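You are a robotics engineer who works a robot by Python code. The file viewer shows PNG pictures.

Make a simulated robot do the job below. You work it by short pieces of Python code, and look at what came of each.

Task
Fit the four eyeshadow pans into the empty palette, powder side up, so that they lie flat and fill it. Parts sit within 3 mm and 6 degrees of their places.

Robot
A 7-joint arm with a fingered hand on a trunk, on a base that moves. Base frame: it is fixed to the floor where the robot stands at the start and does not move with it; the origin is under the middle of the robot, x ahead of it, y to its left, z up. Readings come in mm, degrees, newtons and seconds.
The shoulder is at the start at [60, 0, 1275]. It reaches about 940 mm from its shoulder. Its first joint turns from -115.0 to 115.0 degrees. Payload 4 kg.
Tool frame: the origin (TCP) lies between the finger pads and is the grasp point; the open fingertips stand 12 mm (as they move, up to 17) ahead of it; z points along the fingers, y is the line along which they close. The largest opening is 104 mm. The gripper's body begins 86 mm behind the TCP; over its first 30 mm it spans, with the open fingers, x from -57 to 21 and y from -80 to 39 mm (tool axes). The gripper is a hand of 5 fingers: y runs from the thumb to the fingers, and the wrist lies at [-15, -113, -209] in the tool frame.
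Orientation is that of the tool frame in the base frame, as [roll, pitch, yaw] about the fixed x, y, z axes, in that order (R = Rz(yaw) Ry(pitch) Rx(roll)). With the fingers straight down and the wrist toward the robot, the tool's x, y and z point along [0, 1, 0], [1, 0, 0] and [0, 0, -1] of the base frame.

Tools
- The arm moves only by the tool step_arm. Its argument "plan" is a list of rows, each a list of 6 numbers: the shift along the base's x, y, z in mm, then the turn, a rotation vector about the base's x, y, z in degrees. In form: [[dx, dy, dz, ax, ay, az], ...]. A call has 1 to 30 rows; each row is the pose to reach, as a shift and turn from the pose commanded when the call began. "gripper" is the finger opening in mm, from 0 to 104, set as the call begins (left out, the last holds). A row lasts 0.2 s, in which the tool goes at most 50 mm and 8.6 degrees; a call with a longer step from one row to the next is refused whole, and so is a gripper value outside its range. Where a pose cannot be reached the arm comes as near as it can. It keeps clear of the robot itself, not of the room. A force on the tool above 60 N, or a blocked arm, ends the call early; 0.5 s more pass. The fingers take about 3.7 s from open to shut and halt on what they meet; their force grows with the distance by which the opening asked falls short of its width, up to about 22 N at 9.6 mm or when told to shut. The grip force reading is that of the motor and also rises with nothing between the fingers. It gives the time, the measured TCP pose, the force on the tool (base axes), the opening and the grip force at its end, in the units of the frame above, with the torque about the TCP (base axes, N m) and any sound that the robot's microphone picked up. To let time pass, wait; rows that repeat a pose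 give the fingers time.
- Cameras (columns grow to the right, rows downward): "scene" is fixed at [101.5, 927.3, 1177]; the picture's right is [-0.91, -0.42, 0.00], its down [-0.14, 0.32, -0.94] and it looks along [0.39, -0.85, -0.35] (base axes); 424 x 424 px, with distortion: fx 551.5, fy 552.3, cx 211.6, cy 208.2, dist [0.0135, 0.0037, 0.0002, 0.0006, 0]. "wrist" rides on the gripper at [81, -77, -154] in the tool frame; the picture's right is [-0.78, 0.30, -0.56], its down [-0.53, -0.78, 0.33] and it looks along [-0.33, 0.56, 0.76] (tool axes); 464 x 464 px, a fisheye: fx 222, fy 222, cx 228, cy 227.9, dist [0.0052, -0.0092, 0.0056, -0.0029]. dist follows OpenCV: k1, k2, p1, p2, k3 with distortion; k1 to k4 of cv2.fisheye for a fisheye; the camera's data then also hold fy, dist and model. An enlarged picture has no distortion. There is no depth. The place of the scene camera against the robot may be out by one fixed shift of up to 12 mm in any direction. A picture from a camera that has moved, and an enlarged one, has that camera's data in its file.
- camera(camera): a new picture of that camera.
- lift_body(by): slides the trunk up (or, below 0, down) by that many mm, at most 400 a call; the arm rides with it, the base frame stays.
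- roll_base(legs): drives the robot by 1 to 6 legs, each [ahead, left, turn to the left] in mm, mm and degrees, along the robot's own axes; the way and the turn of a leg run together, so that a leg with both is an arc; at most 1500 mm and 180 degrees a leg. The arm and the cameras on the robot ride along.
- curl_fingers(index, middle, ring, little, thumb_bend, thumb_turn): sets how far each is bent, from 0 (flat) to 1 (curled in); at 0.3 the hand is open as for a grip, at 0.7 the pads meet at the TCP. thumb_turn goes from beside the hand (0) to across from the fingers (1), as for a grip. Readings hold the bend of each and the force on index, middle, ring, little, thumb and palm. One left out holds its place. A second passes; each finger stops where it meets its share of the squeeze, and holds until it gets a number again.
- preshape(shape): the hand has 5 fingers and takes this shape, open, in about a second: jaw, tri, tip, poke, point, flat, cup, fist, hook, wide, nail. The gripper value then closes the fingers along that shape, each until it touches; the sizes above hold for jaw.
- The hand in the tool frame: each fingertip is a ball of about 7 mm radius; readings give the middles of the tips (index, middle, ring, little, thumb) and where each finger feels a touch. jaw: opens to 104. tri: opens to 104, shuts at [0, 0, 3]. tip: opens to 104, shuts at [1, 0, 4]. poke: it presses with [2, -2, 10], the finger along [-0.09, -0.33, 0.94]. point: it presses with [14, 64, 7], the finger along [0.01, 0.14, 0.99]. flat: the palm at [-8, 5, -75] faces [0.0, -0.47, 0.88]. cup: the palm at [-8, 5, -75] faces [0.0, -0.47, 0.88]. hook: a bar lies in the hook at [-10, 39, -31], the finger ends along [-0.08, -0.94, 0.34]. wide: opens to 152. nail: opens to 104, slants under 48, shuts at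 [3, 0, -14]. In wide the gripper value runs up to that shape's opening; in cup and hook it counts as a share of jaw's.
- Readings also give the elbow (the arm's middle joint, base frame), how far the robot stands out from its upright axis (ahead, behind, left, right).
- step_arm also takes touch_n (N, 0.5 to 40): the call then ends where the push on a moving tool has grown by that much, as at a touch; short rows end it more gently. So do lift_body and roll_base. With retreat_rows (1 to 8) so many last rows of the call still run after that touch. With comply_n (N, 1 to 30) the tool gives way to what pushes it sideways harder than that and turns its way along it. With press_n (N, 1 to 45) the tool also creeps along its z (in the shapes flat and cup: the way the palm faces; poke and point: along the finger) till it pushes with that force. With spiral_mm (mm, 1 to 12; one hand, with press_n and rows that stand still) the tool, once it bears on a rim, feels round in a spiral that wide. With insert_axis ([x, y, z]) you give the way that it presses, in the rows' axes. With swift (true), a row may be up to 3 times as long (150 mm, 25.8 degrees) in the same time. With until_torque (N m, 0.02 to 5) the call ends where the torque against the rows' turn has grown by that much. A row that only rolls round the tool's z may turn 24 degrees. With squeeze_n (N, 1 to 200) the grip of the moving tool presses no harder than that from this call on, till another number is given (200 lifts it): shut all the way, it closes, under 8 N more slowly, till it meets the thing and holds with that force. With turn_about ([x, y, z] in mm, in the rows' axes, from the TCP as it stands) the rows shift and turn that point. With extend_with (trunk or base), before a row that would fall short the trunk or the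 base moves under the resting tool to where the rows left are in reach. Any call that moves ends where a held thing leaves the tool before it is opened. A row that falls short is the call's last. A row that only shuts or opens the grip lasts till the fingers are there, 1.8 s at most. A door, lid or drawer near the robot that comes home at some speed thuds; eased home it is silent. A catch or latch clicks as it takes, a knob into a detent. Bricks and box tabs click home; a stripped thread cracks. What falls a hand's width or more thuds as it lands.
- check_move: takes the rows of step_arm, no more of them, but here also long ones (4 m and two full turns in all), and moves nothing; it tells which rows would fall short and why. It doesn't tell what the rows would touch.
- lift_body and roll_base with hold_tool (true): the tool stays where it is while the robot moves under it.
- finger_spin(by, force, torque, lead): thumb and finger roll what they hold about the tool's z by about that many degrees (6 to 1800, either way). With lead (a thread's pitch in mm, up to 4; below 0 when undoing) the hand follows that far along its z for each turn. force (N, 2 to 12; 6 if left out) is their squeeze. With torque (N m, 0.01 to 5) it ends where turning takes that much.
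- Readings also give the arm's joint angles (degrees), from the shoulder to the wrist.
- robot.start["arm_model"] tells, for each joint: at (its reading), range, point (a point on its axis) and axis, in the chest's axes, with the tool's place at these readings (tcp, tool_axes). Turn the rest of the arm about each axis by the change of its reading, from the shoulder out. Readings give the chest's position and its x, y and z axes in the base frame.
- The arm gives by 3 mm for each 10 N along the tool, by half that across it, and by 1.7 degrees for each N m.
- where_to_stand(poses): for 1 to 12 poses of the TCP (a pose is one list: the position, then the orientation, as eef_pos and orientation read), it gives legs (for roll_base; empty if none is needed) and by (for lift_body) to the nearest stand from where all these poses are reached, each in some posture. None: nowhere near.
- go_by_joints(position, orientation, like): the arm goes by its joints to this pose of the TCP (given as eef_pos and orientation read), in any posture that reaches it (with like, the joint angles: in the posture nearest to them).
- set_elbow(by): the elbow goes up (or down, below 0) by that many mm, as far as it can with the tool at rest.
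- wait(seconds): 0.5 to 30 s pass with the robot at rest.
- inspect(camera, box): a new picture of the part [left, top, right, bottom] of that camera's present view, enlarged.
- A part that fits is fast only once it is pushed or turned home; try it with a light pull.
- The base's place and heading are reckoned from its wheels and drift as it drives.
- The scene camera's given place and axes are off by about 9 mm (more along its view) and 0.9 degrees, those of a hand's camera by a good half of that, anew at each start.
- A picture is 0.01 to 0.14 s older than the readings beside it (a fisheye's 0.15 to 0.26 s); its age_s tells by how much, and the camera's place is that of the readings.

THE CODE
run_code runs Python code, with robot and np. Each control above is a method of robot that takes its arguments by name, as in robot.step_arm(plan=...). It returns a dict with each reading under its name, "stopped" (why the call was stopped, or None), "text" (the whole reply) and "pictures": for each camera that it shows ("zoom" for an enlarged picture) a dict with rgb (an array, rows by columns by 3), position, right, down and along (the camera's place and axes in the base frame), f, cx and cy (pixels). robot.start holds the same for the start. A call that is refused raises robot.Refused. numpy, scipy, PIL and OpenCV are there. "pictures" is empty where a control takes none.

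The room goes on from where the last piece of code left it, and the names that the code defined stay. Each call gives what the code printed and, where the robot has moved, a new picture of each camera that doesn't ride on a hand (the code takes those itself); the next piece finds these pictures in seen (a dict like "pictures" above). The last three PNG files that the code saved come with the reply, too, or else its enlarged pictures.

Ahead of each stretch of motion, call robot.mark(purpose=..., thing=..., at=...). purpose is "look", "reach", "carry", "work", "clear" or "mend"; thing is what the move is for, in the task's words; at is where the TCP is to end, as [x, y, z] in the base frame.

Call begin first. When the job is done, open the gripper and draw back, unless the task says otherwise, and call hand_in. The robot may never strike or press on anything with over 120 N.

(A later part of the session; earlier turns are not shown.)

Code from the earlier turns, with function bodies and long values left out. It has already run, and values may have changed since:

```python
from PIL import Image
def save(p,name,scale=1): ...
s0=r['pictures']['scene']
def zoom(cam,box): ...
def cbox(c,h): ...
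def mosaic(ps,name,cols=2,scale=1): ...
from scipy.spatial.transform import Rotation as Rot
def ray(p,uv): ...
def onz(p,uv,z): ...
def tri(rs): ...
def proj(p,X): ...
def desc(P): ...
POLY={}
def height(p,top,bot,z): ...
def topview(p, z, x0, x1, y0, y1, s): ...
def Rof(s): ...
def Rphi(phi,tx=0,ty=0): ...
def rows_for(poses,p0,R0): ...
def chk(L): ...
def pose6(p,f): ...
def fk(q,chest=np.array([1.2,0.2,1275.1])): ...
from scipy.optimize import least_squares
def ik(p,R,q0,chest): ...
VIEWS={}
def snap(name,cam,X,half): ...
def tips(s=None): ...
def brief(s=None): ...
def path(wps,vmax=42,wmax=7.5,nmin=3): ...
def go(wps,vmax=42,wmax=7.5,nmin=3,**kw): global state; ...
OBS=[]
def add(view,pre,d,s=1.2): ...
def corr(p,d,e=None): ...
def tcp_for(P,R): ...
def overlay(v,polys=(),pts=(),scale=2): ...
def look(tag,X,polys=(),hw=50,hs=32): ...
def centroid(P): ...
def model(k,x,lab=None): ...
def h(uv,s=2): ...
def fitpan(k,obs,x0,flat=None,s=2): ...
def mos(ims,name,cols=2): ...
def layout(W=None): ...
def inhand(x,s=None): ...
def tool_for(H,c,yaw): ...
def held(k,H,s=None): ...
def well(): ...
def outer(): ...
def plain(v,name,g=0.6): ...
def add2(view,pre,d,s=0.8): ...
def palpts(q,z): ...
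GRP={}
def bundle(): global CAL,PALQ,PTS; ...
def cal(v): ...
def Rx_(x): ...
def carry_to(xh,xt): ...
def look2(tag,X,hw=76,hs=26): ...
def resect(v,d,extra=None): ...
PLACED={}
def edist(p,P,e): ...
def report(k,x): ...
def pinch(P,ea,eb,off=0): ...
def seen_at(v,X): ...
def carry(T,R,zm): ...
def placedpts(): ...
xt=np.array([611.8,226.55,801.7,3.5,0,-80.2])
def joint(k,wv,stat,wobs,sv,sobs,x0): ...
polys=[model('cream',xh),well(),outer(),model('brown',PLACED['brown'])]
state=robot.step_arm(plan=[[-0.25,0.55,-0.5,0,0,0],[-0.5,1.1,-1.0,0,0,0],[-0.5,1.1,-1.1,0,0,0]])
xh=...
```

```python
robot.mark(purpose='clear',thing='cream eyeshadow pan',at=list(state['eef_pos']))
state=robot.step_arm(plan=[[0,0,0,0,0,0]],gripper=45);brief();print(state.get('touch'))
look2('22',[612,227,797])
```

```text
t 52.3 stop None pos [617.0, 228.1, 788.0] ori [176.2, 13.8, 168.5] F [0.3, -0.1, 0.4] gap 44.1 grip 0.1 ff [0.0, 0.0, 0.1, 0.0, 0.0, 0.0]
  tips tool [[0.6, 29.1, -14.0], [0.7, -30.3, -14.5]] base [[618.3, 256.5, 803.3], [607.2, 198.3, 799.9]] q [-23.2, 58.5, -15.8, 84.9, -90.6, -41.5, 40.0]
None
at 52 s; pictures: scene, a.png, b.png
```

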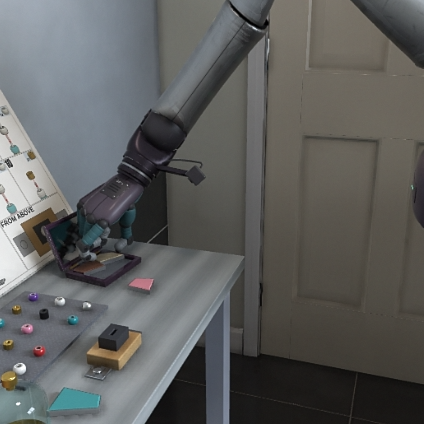

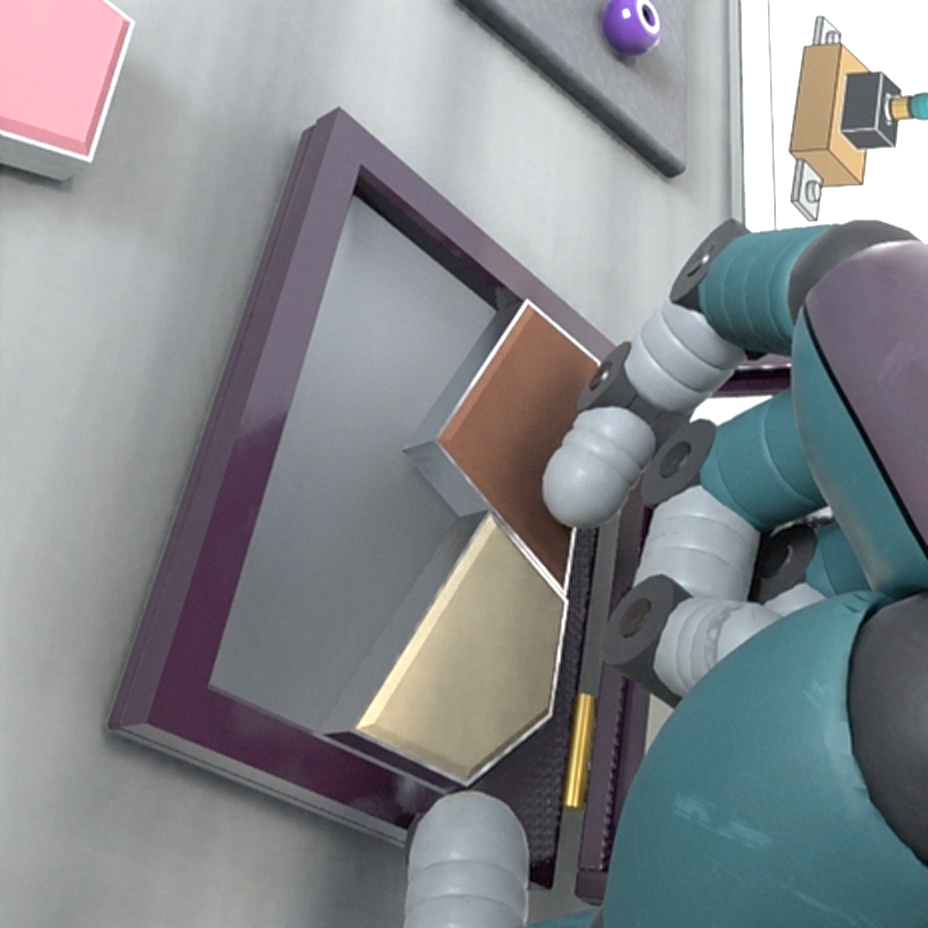

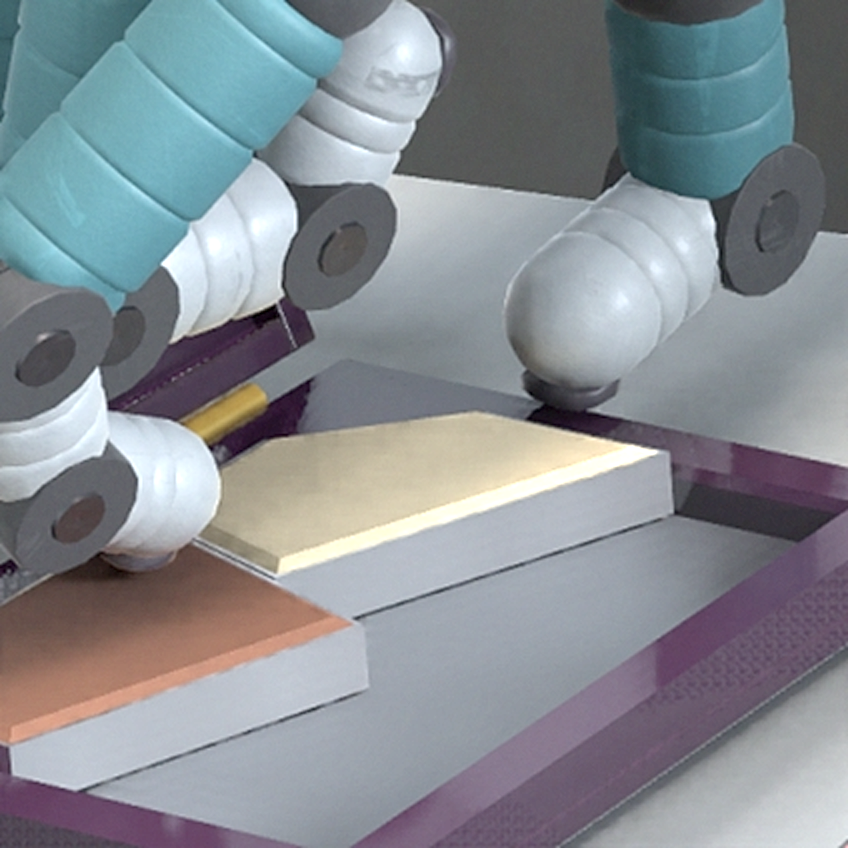

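```python
PLACED['cream']=joint('cream','w22_pal',{'oB':(339,105),'oC':(145,723),'B':(360,165),'C':(208,687),'pink3':(91,162),'pink0':(136,22),'Pbrown1':(527,298),'Pbrown2':(433,440),'Pbrown2b':(402,450)},{0:(352,731),1:(468,787),2:(553,713),3:(568,601),4:(487,510)},'s22_b',{0:(669,450),'0b':(673,514),4:(276,578),1:(474,411)},xt)
w=robot.camera(camera='wrist')['pictures']['wrist'];save(w,'w.png',2)
print(proj(corr(w,CAL['wrist']),[[440,536,787],[447,610,860]])*2)
S0=corr(s0,CAL['scene'])
dz=zoom('scene',[0,344,80,424]);dz=corr(dz,CAL['scene'])
for z in (785,790,800): print('base far edge',z,onz(dz,(130,396),z),onz(dz,(230,423),z),onz(dz,(25,423),z))
for z in (830,850,870,890): print('knob',onz(dz,(48,170),z))
```

```text
cream [612.05 227.26 792.34  -0.31  -0.5  -80.24] sd [0.15 0.12 0.13 0.32 0.42 0.26] cam [ 0.34  0.46 -0.12  0.01 -0.13  0.04] 
 res [-0.9  1.1 -0.  -1.9 -0.6  1.6 -1.  -0.5  0.7 -0.6 -2.2  0.5 -2.4 -0.7  0.3  0.   2.5 -1.3  0.3  1.9  1.   0.2  0.5 -0.3  0.1  0.6  0.2 -0.2 -1.3
 -1.  -0.2  0.9  0.8 -0.5  0.1 -0.8]
bottom z [785.24 785.45 785.51 785.41 785.19]  off place [ 0.32  0.27 -0.23]
  wall right [np.float64(1.57), np.float64(1.61)]
  wall cham [np.float64(1.05), np.float64(0.99)]
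  wall far [np.float64(0.88), np.float64(1.19)]
  to brown [np.float64(0.4), np.float64(0.56)]
[[357.73  58.08]
 [448.6    0.77]]
base far edge 785 [473.49 578.1  785.  ] [450.9  576.23 785.  ] [486.65 591.93 785.  ]
base far edge 790 [468.87 582.45 790.  ] [446.57 580.61 790.  ] [481.87 596.11 790.  ]
base far edge 800 [459.63 591.14 800.  ] [437.9  589.36 800.  ] [472.29 604.45 800.  ]
knob [489.39 574.97 830.  ]
knob [467.59 594.81 850.  ]
knob [445.79 614.64 870.  ]
knob [424.   634.48 890.  ]
at 52 s; pictures: w.png
```

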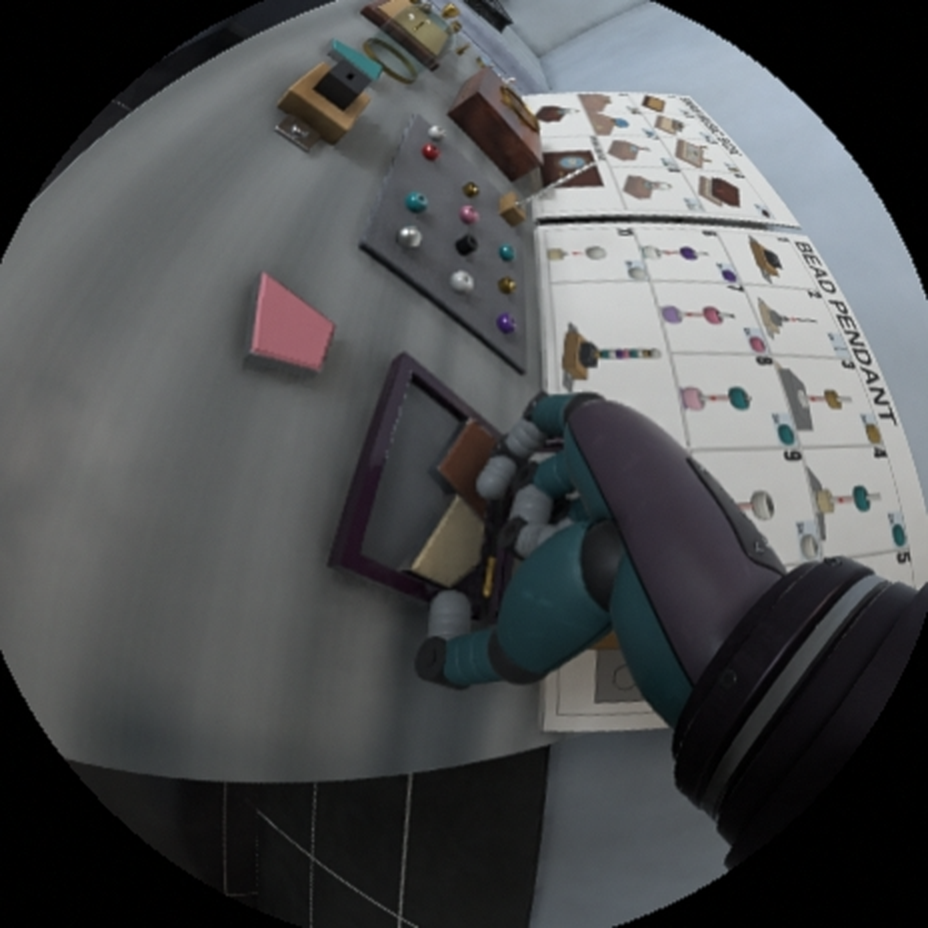

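```python
G,phi=pinch(POLY['teal'],0,2,0)
PIN=np.array([0.8,-0.5,-13.0])
R=Rphi(phi,0,0);T=tcp_for([G[0],G[1],789],R);print(T)
p0=np.array(state['eef_pos']);R0=Rof(state)
wps=[(p0+[-6,2,25],R0),(np.array([490,380,855]),Rphi(42,0,-5)),(np.array([446,505,845]),Rphi(22,0,-1)),(T+[0,0,24],R)]
print(robot.check_move(plan=path(wps,vmax=34))['text'])
robot.mark(purpose='reach',thing='teal eyeshadow pan',at=T.tolist())
go(wps,vmax=34,gripper=54)
a=snap('w23_teal','wrist',[441,537,795],58);b=snap('s23_teal','scene',[441,537,782],50)
plain(a,'a.png');plain(b,'b.png');w=robot.camera(camera='wrist')['pictures']['wrist']
mos([overlay(v,[POLY['teal']],tips(),1) for v in (a,b)]+[w['rgb'].astype(np.uint8)],'m.png')
```

```text
e0/e2 G [439.15 535.74] phi 19.2 width 48.5 half wedge 8.3 to corners [19.66 18.45  9.47  9.59] at [462.07 543.73] [416.23 527.74]
[439.89 535.15 776.  ]
every row is in reach
fingertips at the last pose, as now bent (base frame): [[466.0, 546.0, 814.0], [439.0, 526.0, 848.0], [440.0, 510.0, 857.0], [444.0, 498.0, 864.0], [410.0, 527.0, 815.0]]
t 56.6 stop None pos [438.9, 535.3, 799.7] ori [-179.7, 0.0, 109.4] F [-0.5, -0.5, 0.4] gap 54.2 grip 0.0 ff [0.0, 0.1, 0.1, 0.0, 0.0, 0.0]
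  tips tool [[0.5, 33.3, -9.1], [-0.2, -34.9, -10.0]] base [[470.2, 546.8, 808.6], [406.1, 523.5, 809.9]] q [-51.0, 60.8, 15.2, 73.6, -71.4, 35.5, 93.0]
at 57 s; pictures: scene, a.png, b.png, m.png
```

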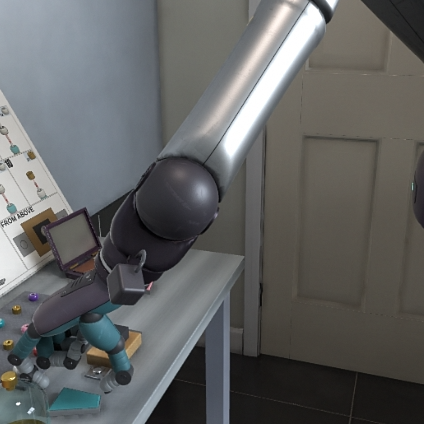

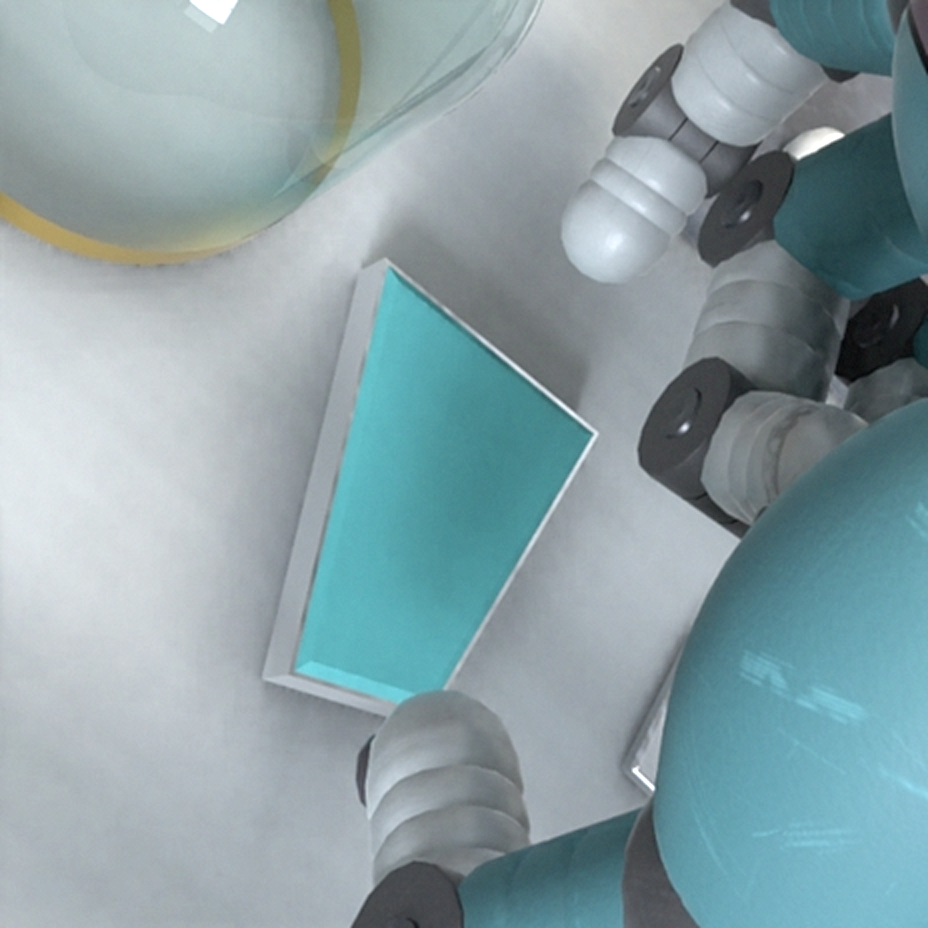

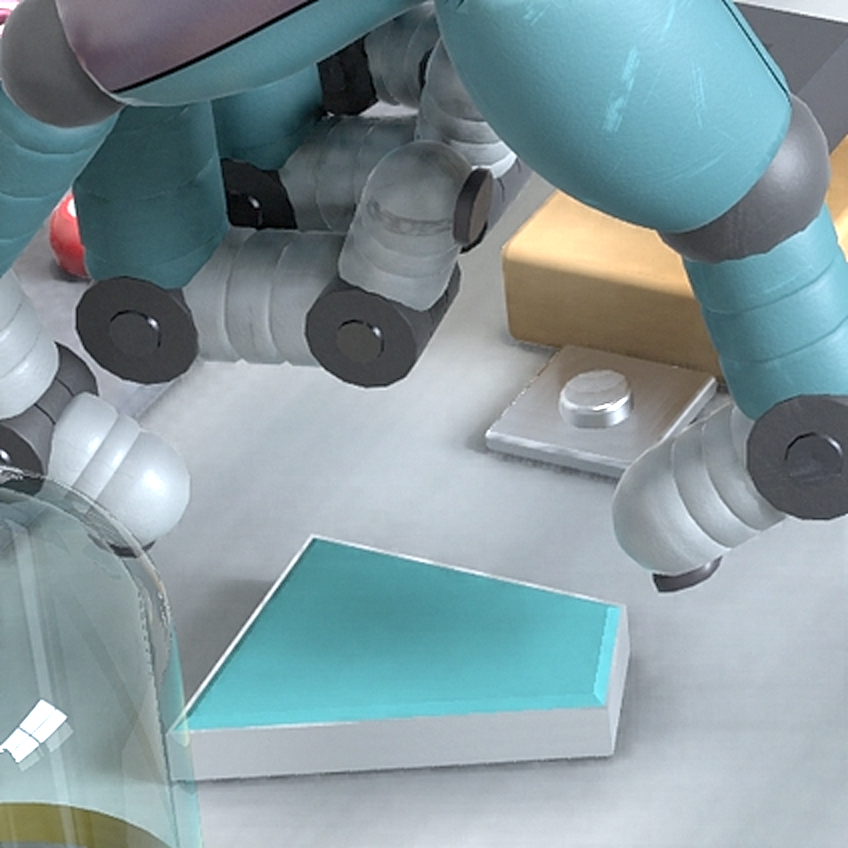

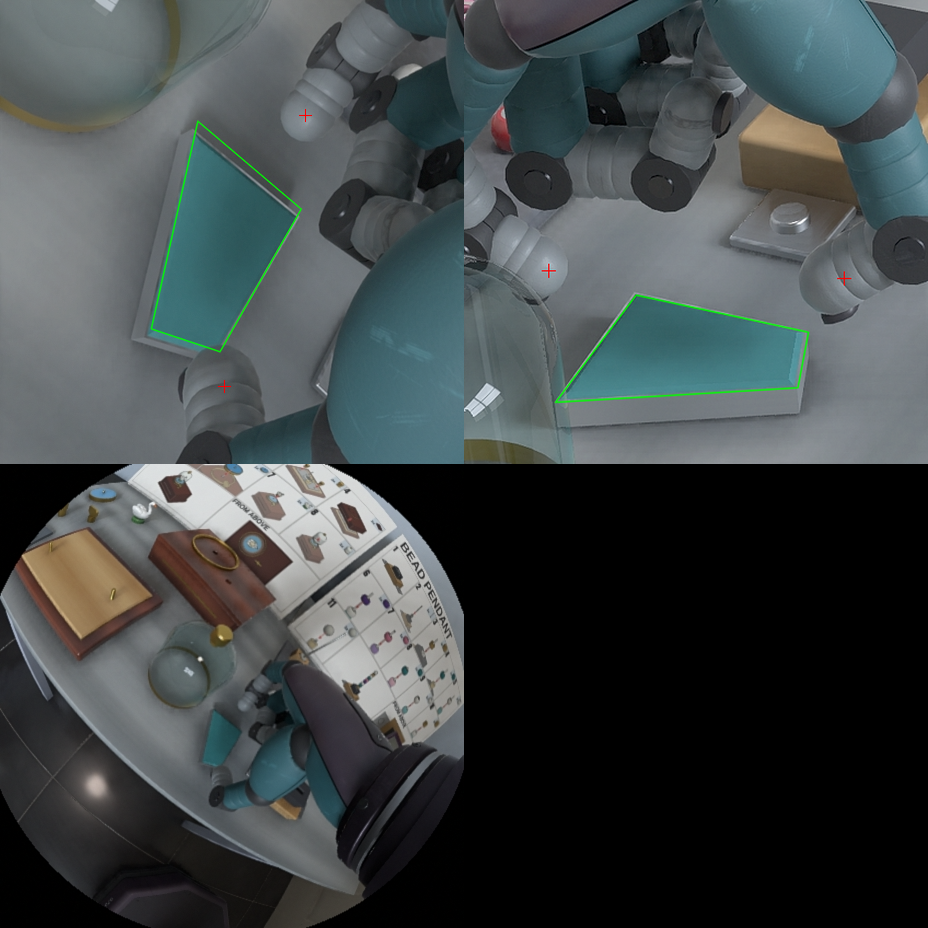

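```python
add2('w23_teal','teal',{0:(600,433),1:(385,257),2:(291,676),'2b':(262,681),'1b':(361,271)})
add2('s23_teal','teal',{0:(313,534),1:(167,732),2:(609,705),3:(628,604),'2b':(612,755)})
OBS[:]=[o for o in OBS if (o[0],o[1]) not in [('s16_pal','palC'),('s_cream','cream1')]]
bundle();LAY,LP,W=layout();print(LAY)
G,phi=pinch(POLY['teal'],0,2,0);print(seen_at('w23_teal',np.r_[G,787.5]))
```

```text
{'scene': array([-2.6 , -3.55, 10.77,  0.57,  0.31,  0.42]), 'wrist': array([ 1.13, -6.07, -5.79, -0.14, -0.41, -0.25]), 'zt': np.float64(780.5947706574891), 'hp': np.float64(7.012001012733816), 'hpal': np.float64(9.68599127548452)} 
pal [600.01 250.67  -2.18  62.35  86.7   16.95   6.78] 
sd [1.73 1.15 1.45 0.07 0.11 0.06 0.54 0.62 0.5  0.14 0.12 0.1  0.4  0.08 0.18 0.51 0.5  0.12 0.23 0.22 0.16 0.07] rms 0.6473074325225358
{'w0': array([ 0.45,  0.2 , -0.13,  0.03,  0.01, -0.02]), 'w1': array([-0.07, -0.26, -0.24,  0.07, -0.06,  0.05]), 'w13': array([-0.89, -0.52, -0.28,  0.02, -0.26, -0.07]), 'w2': array([-0.21,  0.67,  0.16, -0.03,  0.08,  0.04]), 'w14': array([ 0.7 , -1.09, -0.67, -0.19,  0.01, -0.43]), 'w15': array([ 0.07, -0.82,  0.11, -0.03,  0.03, -0.02]), 'w16': array([-0.45,  0.32, -0.27, -0.04, -0.04,  0.01]), 'w19': array([ 0.49,  0.52, -1.29,  0.26, -0.11, -0.26]), 'w20': array([0.94, 1.45, 1.47, 0.35, 0.02, 0.06]), 'w21': array([ 0.46,  0.93, -0.04,  0.05, -0.15,  0.09]), 'w22': array([ 0.34,  0.46, -0.12,  0.01, -0.13,  0.04]), 'w23': array([ 0.26, -0.43,  0.54,  0.09,  0.01, -0.  ])}
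('s_teal', 'teal0', (139, 183), 1.2) [-0.56 -2.93]
('w0_pink', 'pink2', (307, 295), 1.2) [-2.03 -1.13]
('w2_cream', 'cream0b', (412, 436), 1.2) [-2.2 -0.3]
('w2_pal', 'palA', (265, 125), 1.5) [ 3.42 -0.41]
('w13_pal', 'paloC', (np.float64(55.75), np.float64(396.75)), 0.8) [1.26 0.3 ]
('w15_pal', 'palD', (np.float64(226.25), np.float64(393.25)), 0.8) [1.54 0.19]
('s23_teal', 'teal2', (np.float64(304.25), np.float64(352.25)), 0.8) [0.09 1.47]
('s_tips2', 0, (79, 226), 2) [-1.27 -3.58]
brown
 pts [[470.7, 191.8], [455.3, 207.1], [419.8, 190.6], [437.4, 158.1]]
 len [21.68 39.12 36.91 47.35]  dir [ 135.41 -155.07  -61.45   45.35]  ang [ 89.94 110.48  86.38  73.2 ]  area 1234
pink
 pts [[529.9, 292.6], [491.0, 293.1], [503.4, 258.1], [531.4, 268.0]]
 len [38.85 37.12 29.64 24.64]  dir [179.2  -70.53  19.43  93.45]  ang [ 94.25  69.74  90.03 105.98]  area 1027
cream
 pts [[440.4, 319.8], [445.2, 342.7], [432.9, 361.5], [413.8, 365.2], [402.9, 345.6]]
 len [23.41 22.43 19.49 22.46 45.5 ]  dir [  78.02  123.35  168.99 -119.12  -34.44]  ang [ 67.54 134.67 134.36 108.1   95.32]  area 1080
teal
 pts [[465.2, 524.1], [457.4, 561.9], [410.6, 536.2], [419.6, 519.2]]
 len [38.66 53.34 19.26 45.79]  dir [ 101.61 -151.19  -62.18    6.11]  ang [ 84.5   72.8   90.99 111.71]  area 1395
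(array([1.33, 1.37, 1.16, 1.18, 1.25, 1.14, 1.2 , 1.1 , 1.1 , 1.38, 1.45, 1.22, 1.36, 1.34, 0.98, 1.09, 1.2 , 1.52]), array([1.14, 1.15, 1.07, 1.38, 1.17, 1.25, 1.3 , 1.14, 1.36, 1.33]))
{'brown': array([616.63, 269.13,  42.49]), 'pink': array([ 587.05,  277.83, -111.81]), 'cream': array([611.63, 227.4 , -80.24]), 'teal': array([583.7 , 235.96,  59.31])}
  e0/e2 G [438.19 535.66] phi 19.7 width 48.7 half wedge 8.1 to corners [20.22 18.44  9.93  9.33] at [461.09 543.87] [415.28 527.45]
[437.24 535.39 787.5 ]
at 57 s; pictures: none, as the robot has not moved
```

```python
PIN=np.array([0.5,-0.5,-12.0])
R=Rphi(19.5,0,0);T=tcp_for([437.3,535.4,787.8],R);print(T)
robot.mark(purpose='reach',thing='teal eyeshadow pan',at=T.tolist())
go([(T+[0,0,12],R),(T,R)],vmax=6,gripper=51);print(state.get('touch'))
look('24_teal',[438,536,790],[POLY['teal']],hw=56,hs=46);
```

```text
[437.94 535.1  775.8 ]
t 58.2 stop None pos [439.3, 536.2, 776.8] ori [-180.0, -0.1, 109.2] F [0.4, -0.4, 0.0] gap 50.5 grip 0.1 ff [0.2, 0.0, 0.0, 0.1, 0.0, 0.1]
  tips tool [[-0.1, 33.2, -12.3], [-0.1, -33.1, -12.9]] base [[470.7, 547.0, 789.1], [408.1, 525.2, 789.7]] q [-52.6, 63.1, 12.8, 73.3, -73.8, 33.5, 96.9]
None
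at 58 s; pictures: scene, a.png, b.png
```

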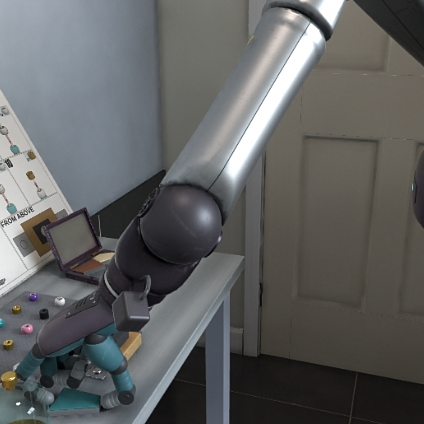

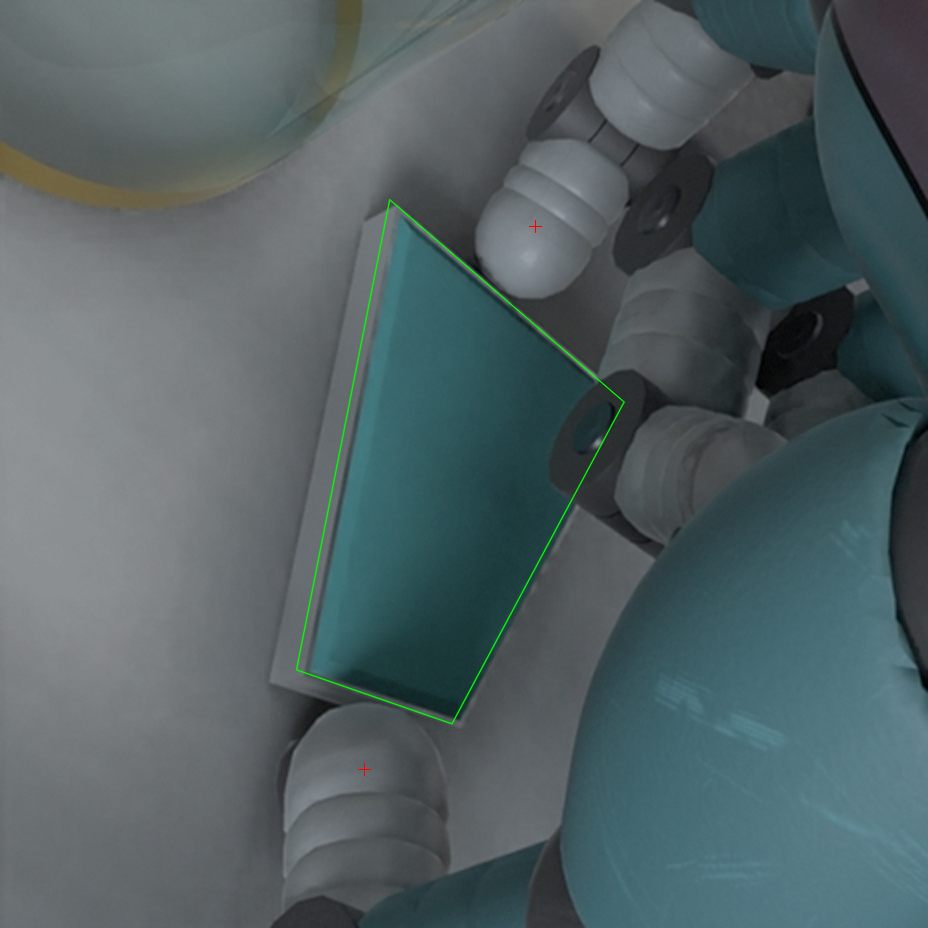

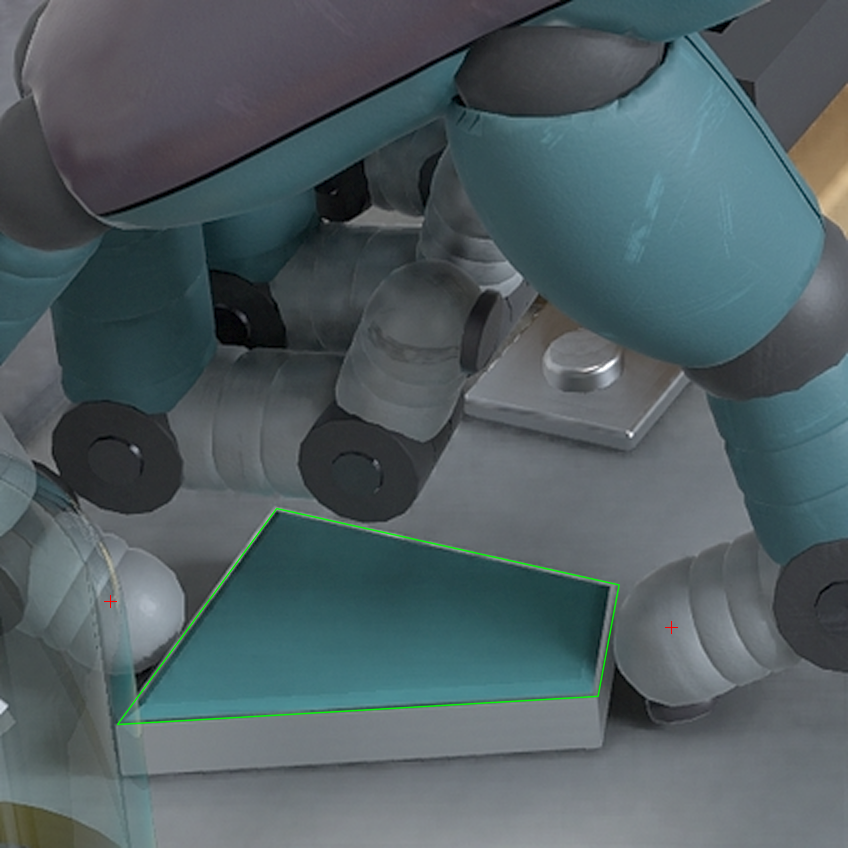

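```python
state=robot.step_arm(plan=[[-0.6,-0.7,-1.5,0,0,0],[-0.6,-0.7,-2.2,0,0,0],[-0.6,-0.7,-2.2,0,0,0]],press_n=7);brief();print(state.get('touch'),state.get('mean force'))
state=robot.step_arm(plan=[[0,0,-1,0,0,0]]*3,gripper=0,squeeze_n=8,press_n=4);brief();print(state.get('touch'),state.get('mean force'))
if 42<state['finger_gap']<49.5 and min(state['finger forces'][0],state['finger forces'][4])>3 and tips()[:,2].max()<790.3:
    robot.mark(purpose='carry',thing='teal eyeshadow pan',at=[584,233,785])
    state=robot.step_arm(plan=[[0,-0.15*z,z,0,0,0] for z in (3,9,18,28)]);brief();print(state.get('touch'))
X=tips().mean(0)
a=snap('w25_teal','wrist',X,58);b=snap('s25_teal','scene',X-[0,0,16],44);plain(a,'a.png');plain(b,'b.png')
```

```text
t 59.0 stop None pos [438.0, 536.4, 775.0] ori [179.8, -0.2, 109.2] F [0.0, -1.0, 11.6] gap 50.0 grip 0.1 ff [4.7, 0.0, 0.0, 0.1, 5.5, 0.0]
  tips tool [[-0.1, 33.2, -12.3], [-0.1, -33.1, -12.9]] base [[469.4, 547.2, 787.4], [406.7, 525.4, 787.8]] q [-52.9, 63.4, 12.4, 73.3, -74.1, 33.2, 97.7]
[[4.1, 29.9, -4.6], None, None, None, [-2.7, -29.2, -5.6]] None
t 60.3 stop None pos [437.6, 536.1, 774.2] ori [179.9, -0.1, 109.3] F [-0.5, -0.5, 2.6] gap 43.4 grip 8.0 ff [9.8, 0.0, 0.0, 0.0, 9.7, 0.0]
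  tips tool [[0.6, 29.3, -13.3], [0.6, -30.4, -15.5]] base [[465.0, 546.3, 787.6], [408.7, 526.6, 789.6]] q [-52.8, 63.4, 12.4, 73.3, -73.9, 33.2, 97.5]
[[1.3, 24.5, -12.2], None, None, None, [2.7, -23.5, -12.0]] [-0.29, 0.2, 3.39]
t 61.7 stop None pos [438.0, 530.2, 799.2] ori [179.9, 0.0, 109.3] F [-0.2, 0.0, 0.7] gap 43.3 grip 8.2 ff [8.2, 0.0, 0.1, 0.0, 7.9, 0.1]
  tips tool [[0.6, 29.3, -13.3], [1.8, -30.1, -13.7]] base [[465.4, 540.4, 812.6], [409.0, 521.9, 812.8]] q [-51.8, 59.9, 13.4, 75.4, -72.1, 34.1, 95.0]
[[1.9, 25.4, -14.5], None, None, None, [1.4, -24.0, -13.6]]
at 62 s; pictures: scene, a.png, b.png
```

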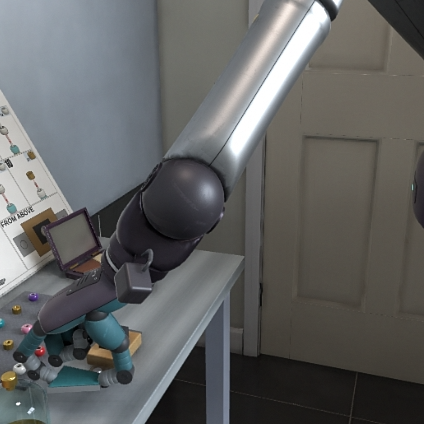

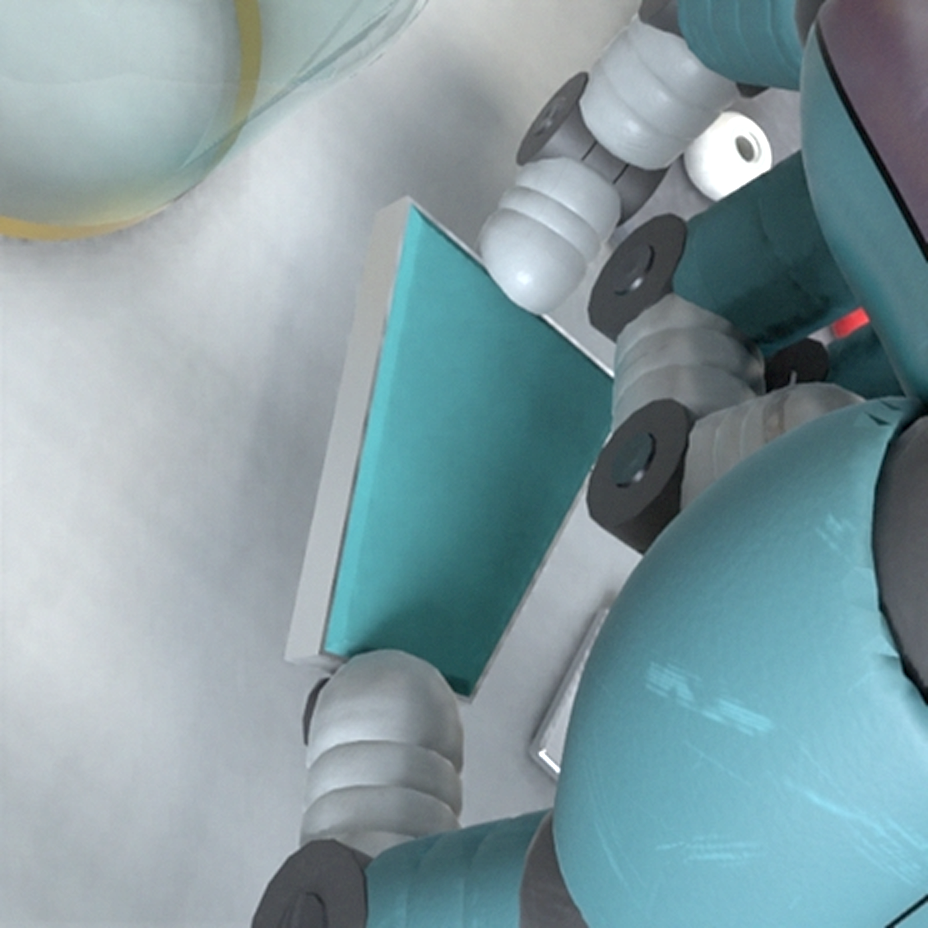

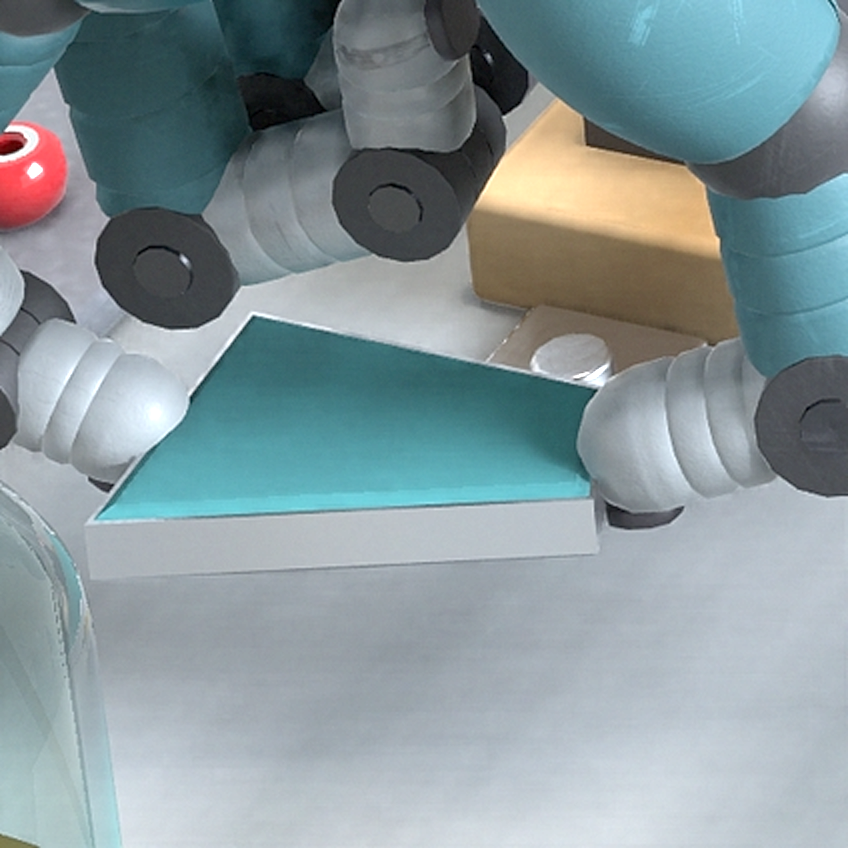

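```python
xh=fitpan('teal',{'w25_teal':{1:(409,195),2:(318,654),'2b':(284,659),3:(473,703),'1b':(378,211)},'s25_teal':{0:(252,312),1:(85,523),'1b':(90,579),2:(594,497),'2b':(598,553)}},[441,532,812,0,0,0])
H=inhand(xh);print(H[0]);T,R=tool_for(H,[LAY['teal'][0],LAY['teal'][1],808],LAY['teal'][2]);print(T,R.as_euler('xyz',degrees=True))
p0=np.array(state['eef_pos']);R0=Rof(state)
def Rmix(u): return Rot.from_rotvec((R*R0.inv()).as_rotvec()*u)*R0
wps=[(p0+[3,-18,38],Rmix(0.02)),(np.array([545,310,835]),Rmix(0.78)),(T,R)]
r=robot.check_move(plan=path(wps,vmax=30));print(r['text'])
if r.get('every row is in reach') is not None or 'every row' in r['text']:
    robot.mark(purpose='carry',thing='teal eyeshadow pan',at=(T-[0,0,8]).tolist())
    go(wps,vmax=30);print(state.get('touch'))
    look2('26',[586,235,806],hs=30)
```

```text
teal pose [440.86 532.03 812.99   0.75  -0.59   0.5 ] res [-0.2 -0.3  1.3 -0.9  1.  -0.9 -1.4  0.  -1.   0.2 -0.1 -0.4  0.8 -0.   1.2 -0.6  0.2  0.8  0.   0. ]
[  0.78   3.33 -13.78]
[583.86 232.35 794.27] [-179.3     0.51  168.12]
every row is in reach
fingertips at the last pose, as now bent (base frame): [[588.0, 262.0, 809.0], [592.0, 230.0, 854.0], [607.0, 224.0, 861.0], [618.0, 220.0, 866.0], [576.0, 205.0, 810.0]]
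t 65.1 stop None pos [582.0, 232.2, 794.4] ori [-179.3, 0.3, 167.8] F [0.0, 0.4, -0.3] gap 43.3 grip 8.0 ff [8.3, 0.0, 0.0, 0.0, 7.9, 0.0]
  tips tool [[0.6, 29.3, -13.3], [1.8, -30.1, -13.7]] base [[587.6, 261.1, 807.3], [573.8, 203.3, 808.5]] q [24.9, 82.5, 69.6, 81.6, -56.9, 39.3, -37.6]
[[2.1, 25.4, -13.6], None, None, None, [1.6, -24.0, -12.7]]
at 65 s; pictures: scene, a.png, b.png
```

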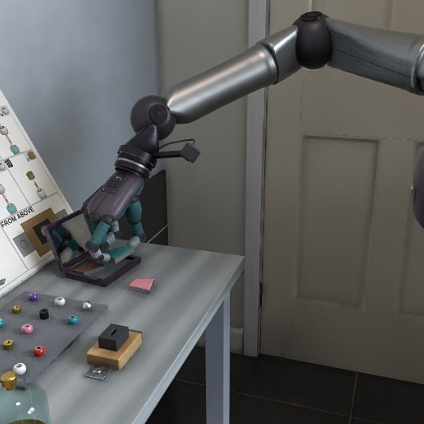

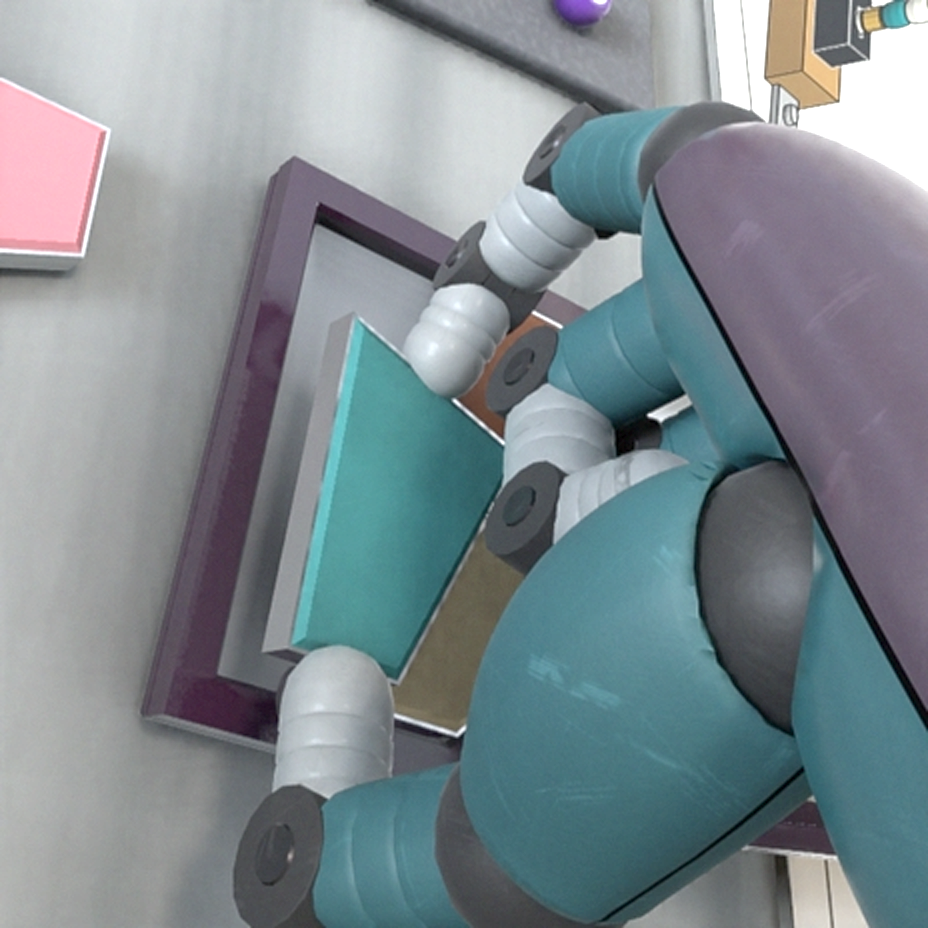

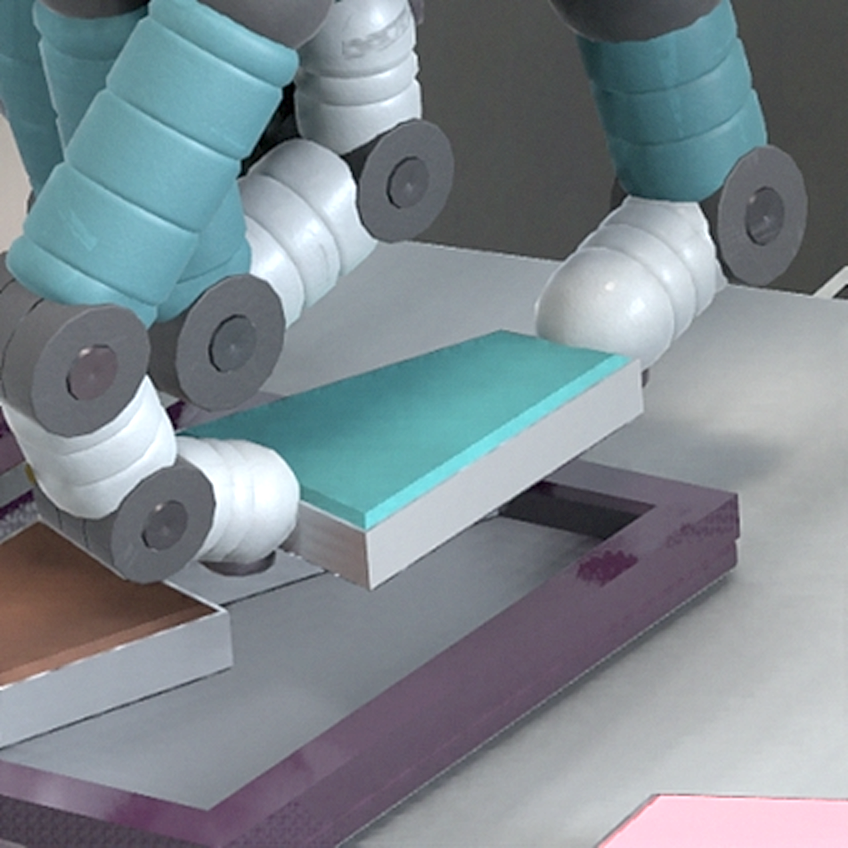

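```python
PLACED['brown']=fitpan('brown',{'s15_b':{1:(272,581),2:(625,461),'2b':(630,525),3:(407,354)},'s16_pal':{0:(72,501),1:(186,529),2:(415,448),3:(274,378)},'s26_b':{2:(229,611),'2b':(233,666)},'w15_pal':{0:(622,254),1:(549,202),2:(447,388),'2b':(413,389)}},PLACED['brown'])
PLACED['cream']=joint('cream','w22_pal',{'oB':(339,105),'oC':(145,723),'B':(360,165),'C':(208,687),'pink3':(91,162),'pink0':(136,22),'Pbrown1':(527,298),'Pbrown2':(433,440),'Pbrown2b':(402,450)},{0:(352,731),1:(468,787),2:(553,713),3:(568,601),4:(487,510)},'s22_b',{0:(669,450),'0b':(673,514),4:(276,578),1:(474,411)},PLACED['cream'])
xt=np.array([583.7,236,808,0,0,59.3])
xh=joint('teal','w26_pal',{'oB':(294,156),'oC':(163,714),'B':(318,202),'C':(217,674),'pink3':(83,257),'pink0':(111,128),'Pcream1':(459,737)},{1:(355,312),2:(287,649),'2b':(260,652),3:(398,686),'1b':(331,325)},'s26_b',{1:(366,531),'1b':(370,591),2:(640,359),'2b':(643,412),3:(502,330)},xt)
```

```text
brown pose [616.25 268.99 792.38   0.02   0.41  41.7 ] res [-0.1  0.9 -0.9 -0.3 -0.7 -0.1 -0.3 -0.1  0.  -0.8  0.6 -0.7  0.4 -0.   0.4  0.3  0.3 -0.3  0.7  0.2 -0.3  0.3  0.  -0.2 -0.1 -0.2 -0.4  0. ]
cream [611.85 227.68 792.42  -0.25  -0.51 -80.28] sd [0.14 0.12 0.13 0.32 0.43 0.25] cam [ 0.26  0.41 -0.21  0.01 -0.13  0.04] 
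 res [-0.9  1.   0.2 -1.4 -0.8  1.5 -1.1 -0.6  0.8 -0.6 -2.   0.6 -2.2 -0.6  0.3 -0.   2.4 -1.5  0.3  1.8  1.1  0.1  0.4 -0.5 -0.1  0.6  0.2 -0.2 -1.4
 -0.8 -0.2  1.   0.9 -0.4  0.2 -0.7]
bottom z [785.29 785.5  785.58 785.5  785.28]  off place [ 0.23  0.28 -0.03]
  wall right [np.float64(1.63), np.float64(1.61)]
  wall cham [np.float64(0.97), np.float64(1.07)]
  wall far [np.float64(0.93), np.float64(1.23)]
  to brown [np.float64(0.42), np.float64(0.57)]
teal [582.4  237.13 810.43   0.35   0.47  58.67] sd [0.12 0.12 0.18 0.23 0.72 0.2 ] cam [-0.31 -1.01 -1.47  0.24  0.08  0.13] 
 res [-1.7  0.5 -0.4 -0.6  0.8 -0.  -1.6  0.4 -1.7  0.  -0.9 -0.4 -0.7 -1.6 -1.2 -0.7 -1.   0.6  0.4 -0.6  0.8 -0.2  1.9 -0.1  0.4 -0.5 -1.1  3.5  1.3
 -1.8 -0.2 -0.4  1.4  0. ]
bottom z [803.31 803.69 803.38 803.22]  off place [-1.29  1.17 -0.64]
  wall near [np.float64(0.0), np.float64(-0.31)]
  wall right [np.float64(2.77), np.float64(2.33)]
  to cream [np.float64(3.23), np.float64(2.83)]
  to brown [np.float64(0.65), np.float64(0.67)]
at 65 s; pictures: none, as the robot has not moved
```

```python
xt=np.array([583.65,236.0,798.8,-2.5,0,59.3]);report('teal',xt)
T,R=carry_to(xh,xt);print(T)
robot.mark(purpose='carry',thing='teal eyeshadow pan',at=T.tolist())
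go([(T,R)],vmax=3,nmin=5);print(state.get('touch'))
look2('27',[586,235,800],hs=30)
```

```text
bottom z [791.16 790.6  792.93 792.97]  off place [-0.05  0.04 -0.01]
  wall near [np.float64(1.07), np.float64(1.34)]
  wall right [np.float64(1.21), np.float64(0.98)]
  to cream [np.float64(1.19), np.float64(1.27)]
  to brown [np.float64(1.42), np.float64(1.88)]
[583.43 230.28 783.03]
t 66.6 stop None pos [584.1, 230.4, 784.6] ori [-176.6, 1.5, 168.7] F [-0.7, 0.2, 0.3] gap 43.3 grip 8.5 ff [8.2, 0.1, 0.1, 0.2, 7.8, 0.0]
  tips tool [[0.6, 29.3, -13.3], [1.8, -30.1, -13.7]] base [[589.1, 260.0, 796.1], [576.2, 202.2, 800.0]] q [23.0, 81.8, 67.5, 80.7, -58.1, 39.5, -37.1]
[[2.0, 24.9, -14.0], None, None, None, [2.1, -23.7, -13.3]]
at 67 s; pictures: scene, a.png, b.png
```

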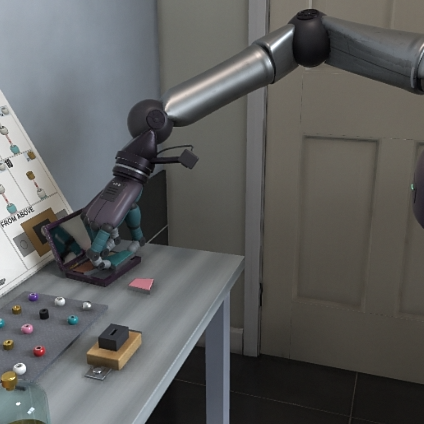

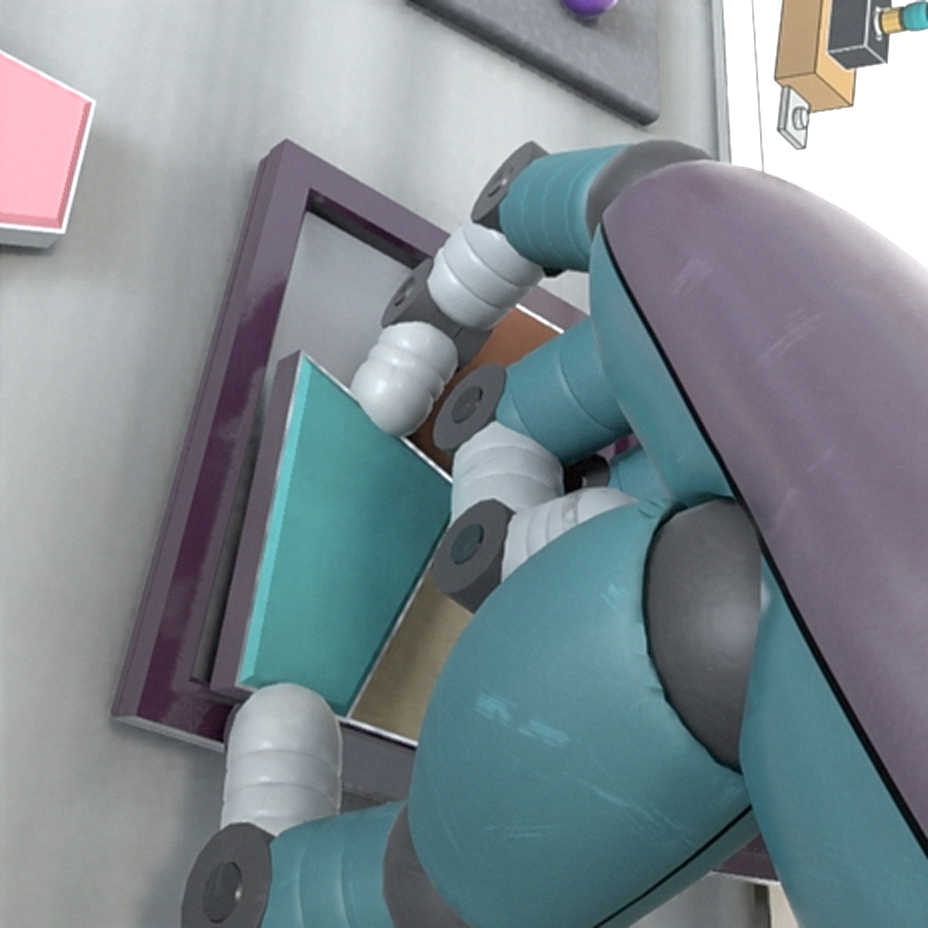

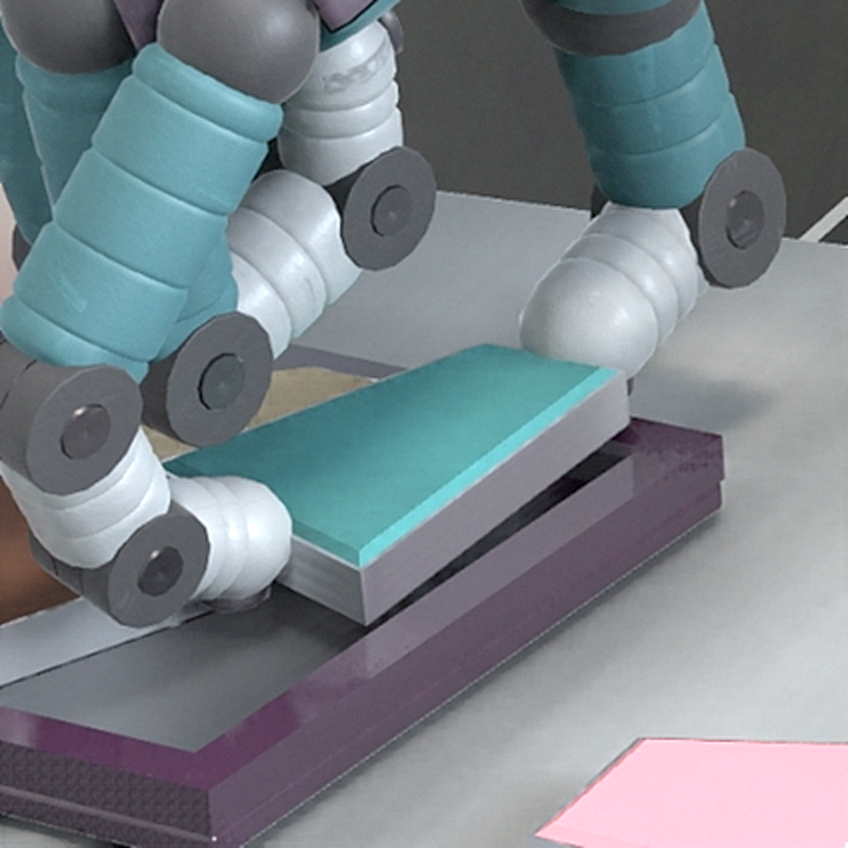

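```python
xh=joint('teal','w27_pal',{'oB':(286,139),'oC':(133,716),'B':(310,187),'C':(190,678),'pink3':(65,233),'pink0':(96,101)},{1:(302,349),2:(235,686),'2b':(208,689),3:(346,723),'1b':(278,362)},'s27_b',{1:(360,569),'1b':(365,627),2:(627,370),'2b':(630,424),3:(485,344)},xt)
polys=[model('teal',xh),well(),outer(),model('brown',PLACED['brown']),model('cream',PLACED['cream'])]
Image.fromarray(overlay(VIEWS['w27_pal'],polys)).save('a.png');Image.fromarray(overlay(VIEWS['s27_b'],polys)).save('b.png')
```

```text
teal [584.6  234.23 798.48  -2.65   0.45  59.49] sd [0.12 0.12 0.19 0.23 0.74 0.2 ] cam [ 0.26 -0.23 -1.16  0.17  0.02  0.14] 
 res [-0.1  0.6  0.4 -0.7  1.2 -0.2 -1.6  0.4 -0.4 -0.1  0.   0.4  0.6 -1.  -1.8  0.6 -0.7  0.3  1.8 -0.9  0.8 -0.8  1.5 -0.2 -0.1  0.1 -1.7  2.1 -0.2
  0.1  0.  -0.8]
bottom z [790.61 790.32 792.79 792.68]  off place [ 0.9  -1.73  0.18]
  wall near [np.float64(1.93), np.float64(2.39)]
  wall right [np.float64(-0.58), np.float64(-0.75)]
  to cream [np.float64(-0.45), np.float64(-0.21)]
  to brown [np.float64(2.75), np.float64(3.34)]
at 67 s; pictures: a.png, b.png
```

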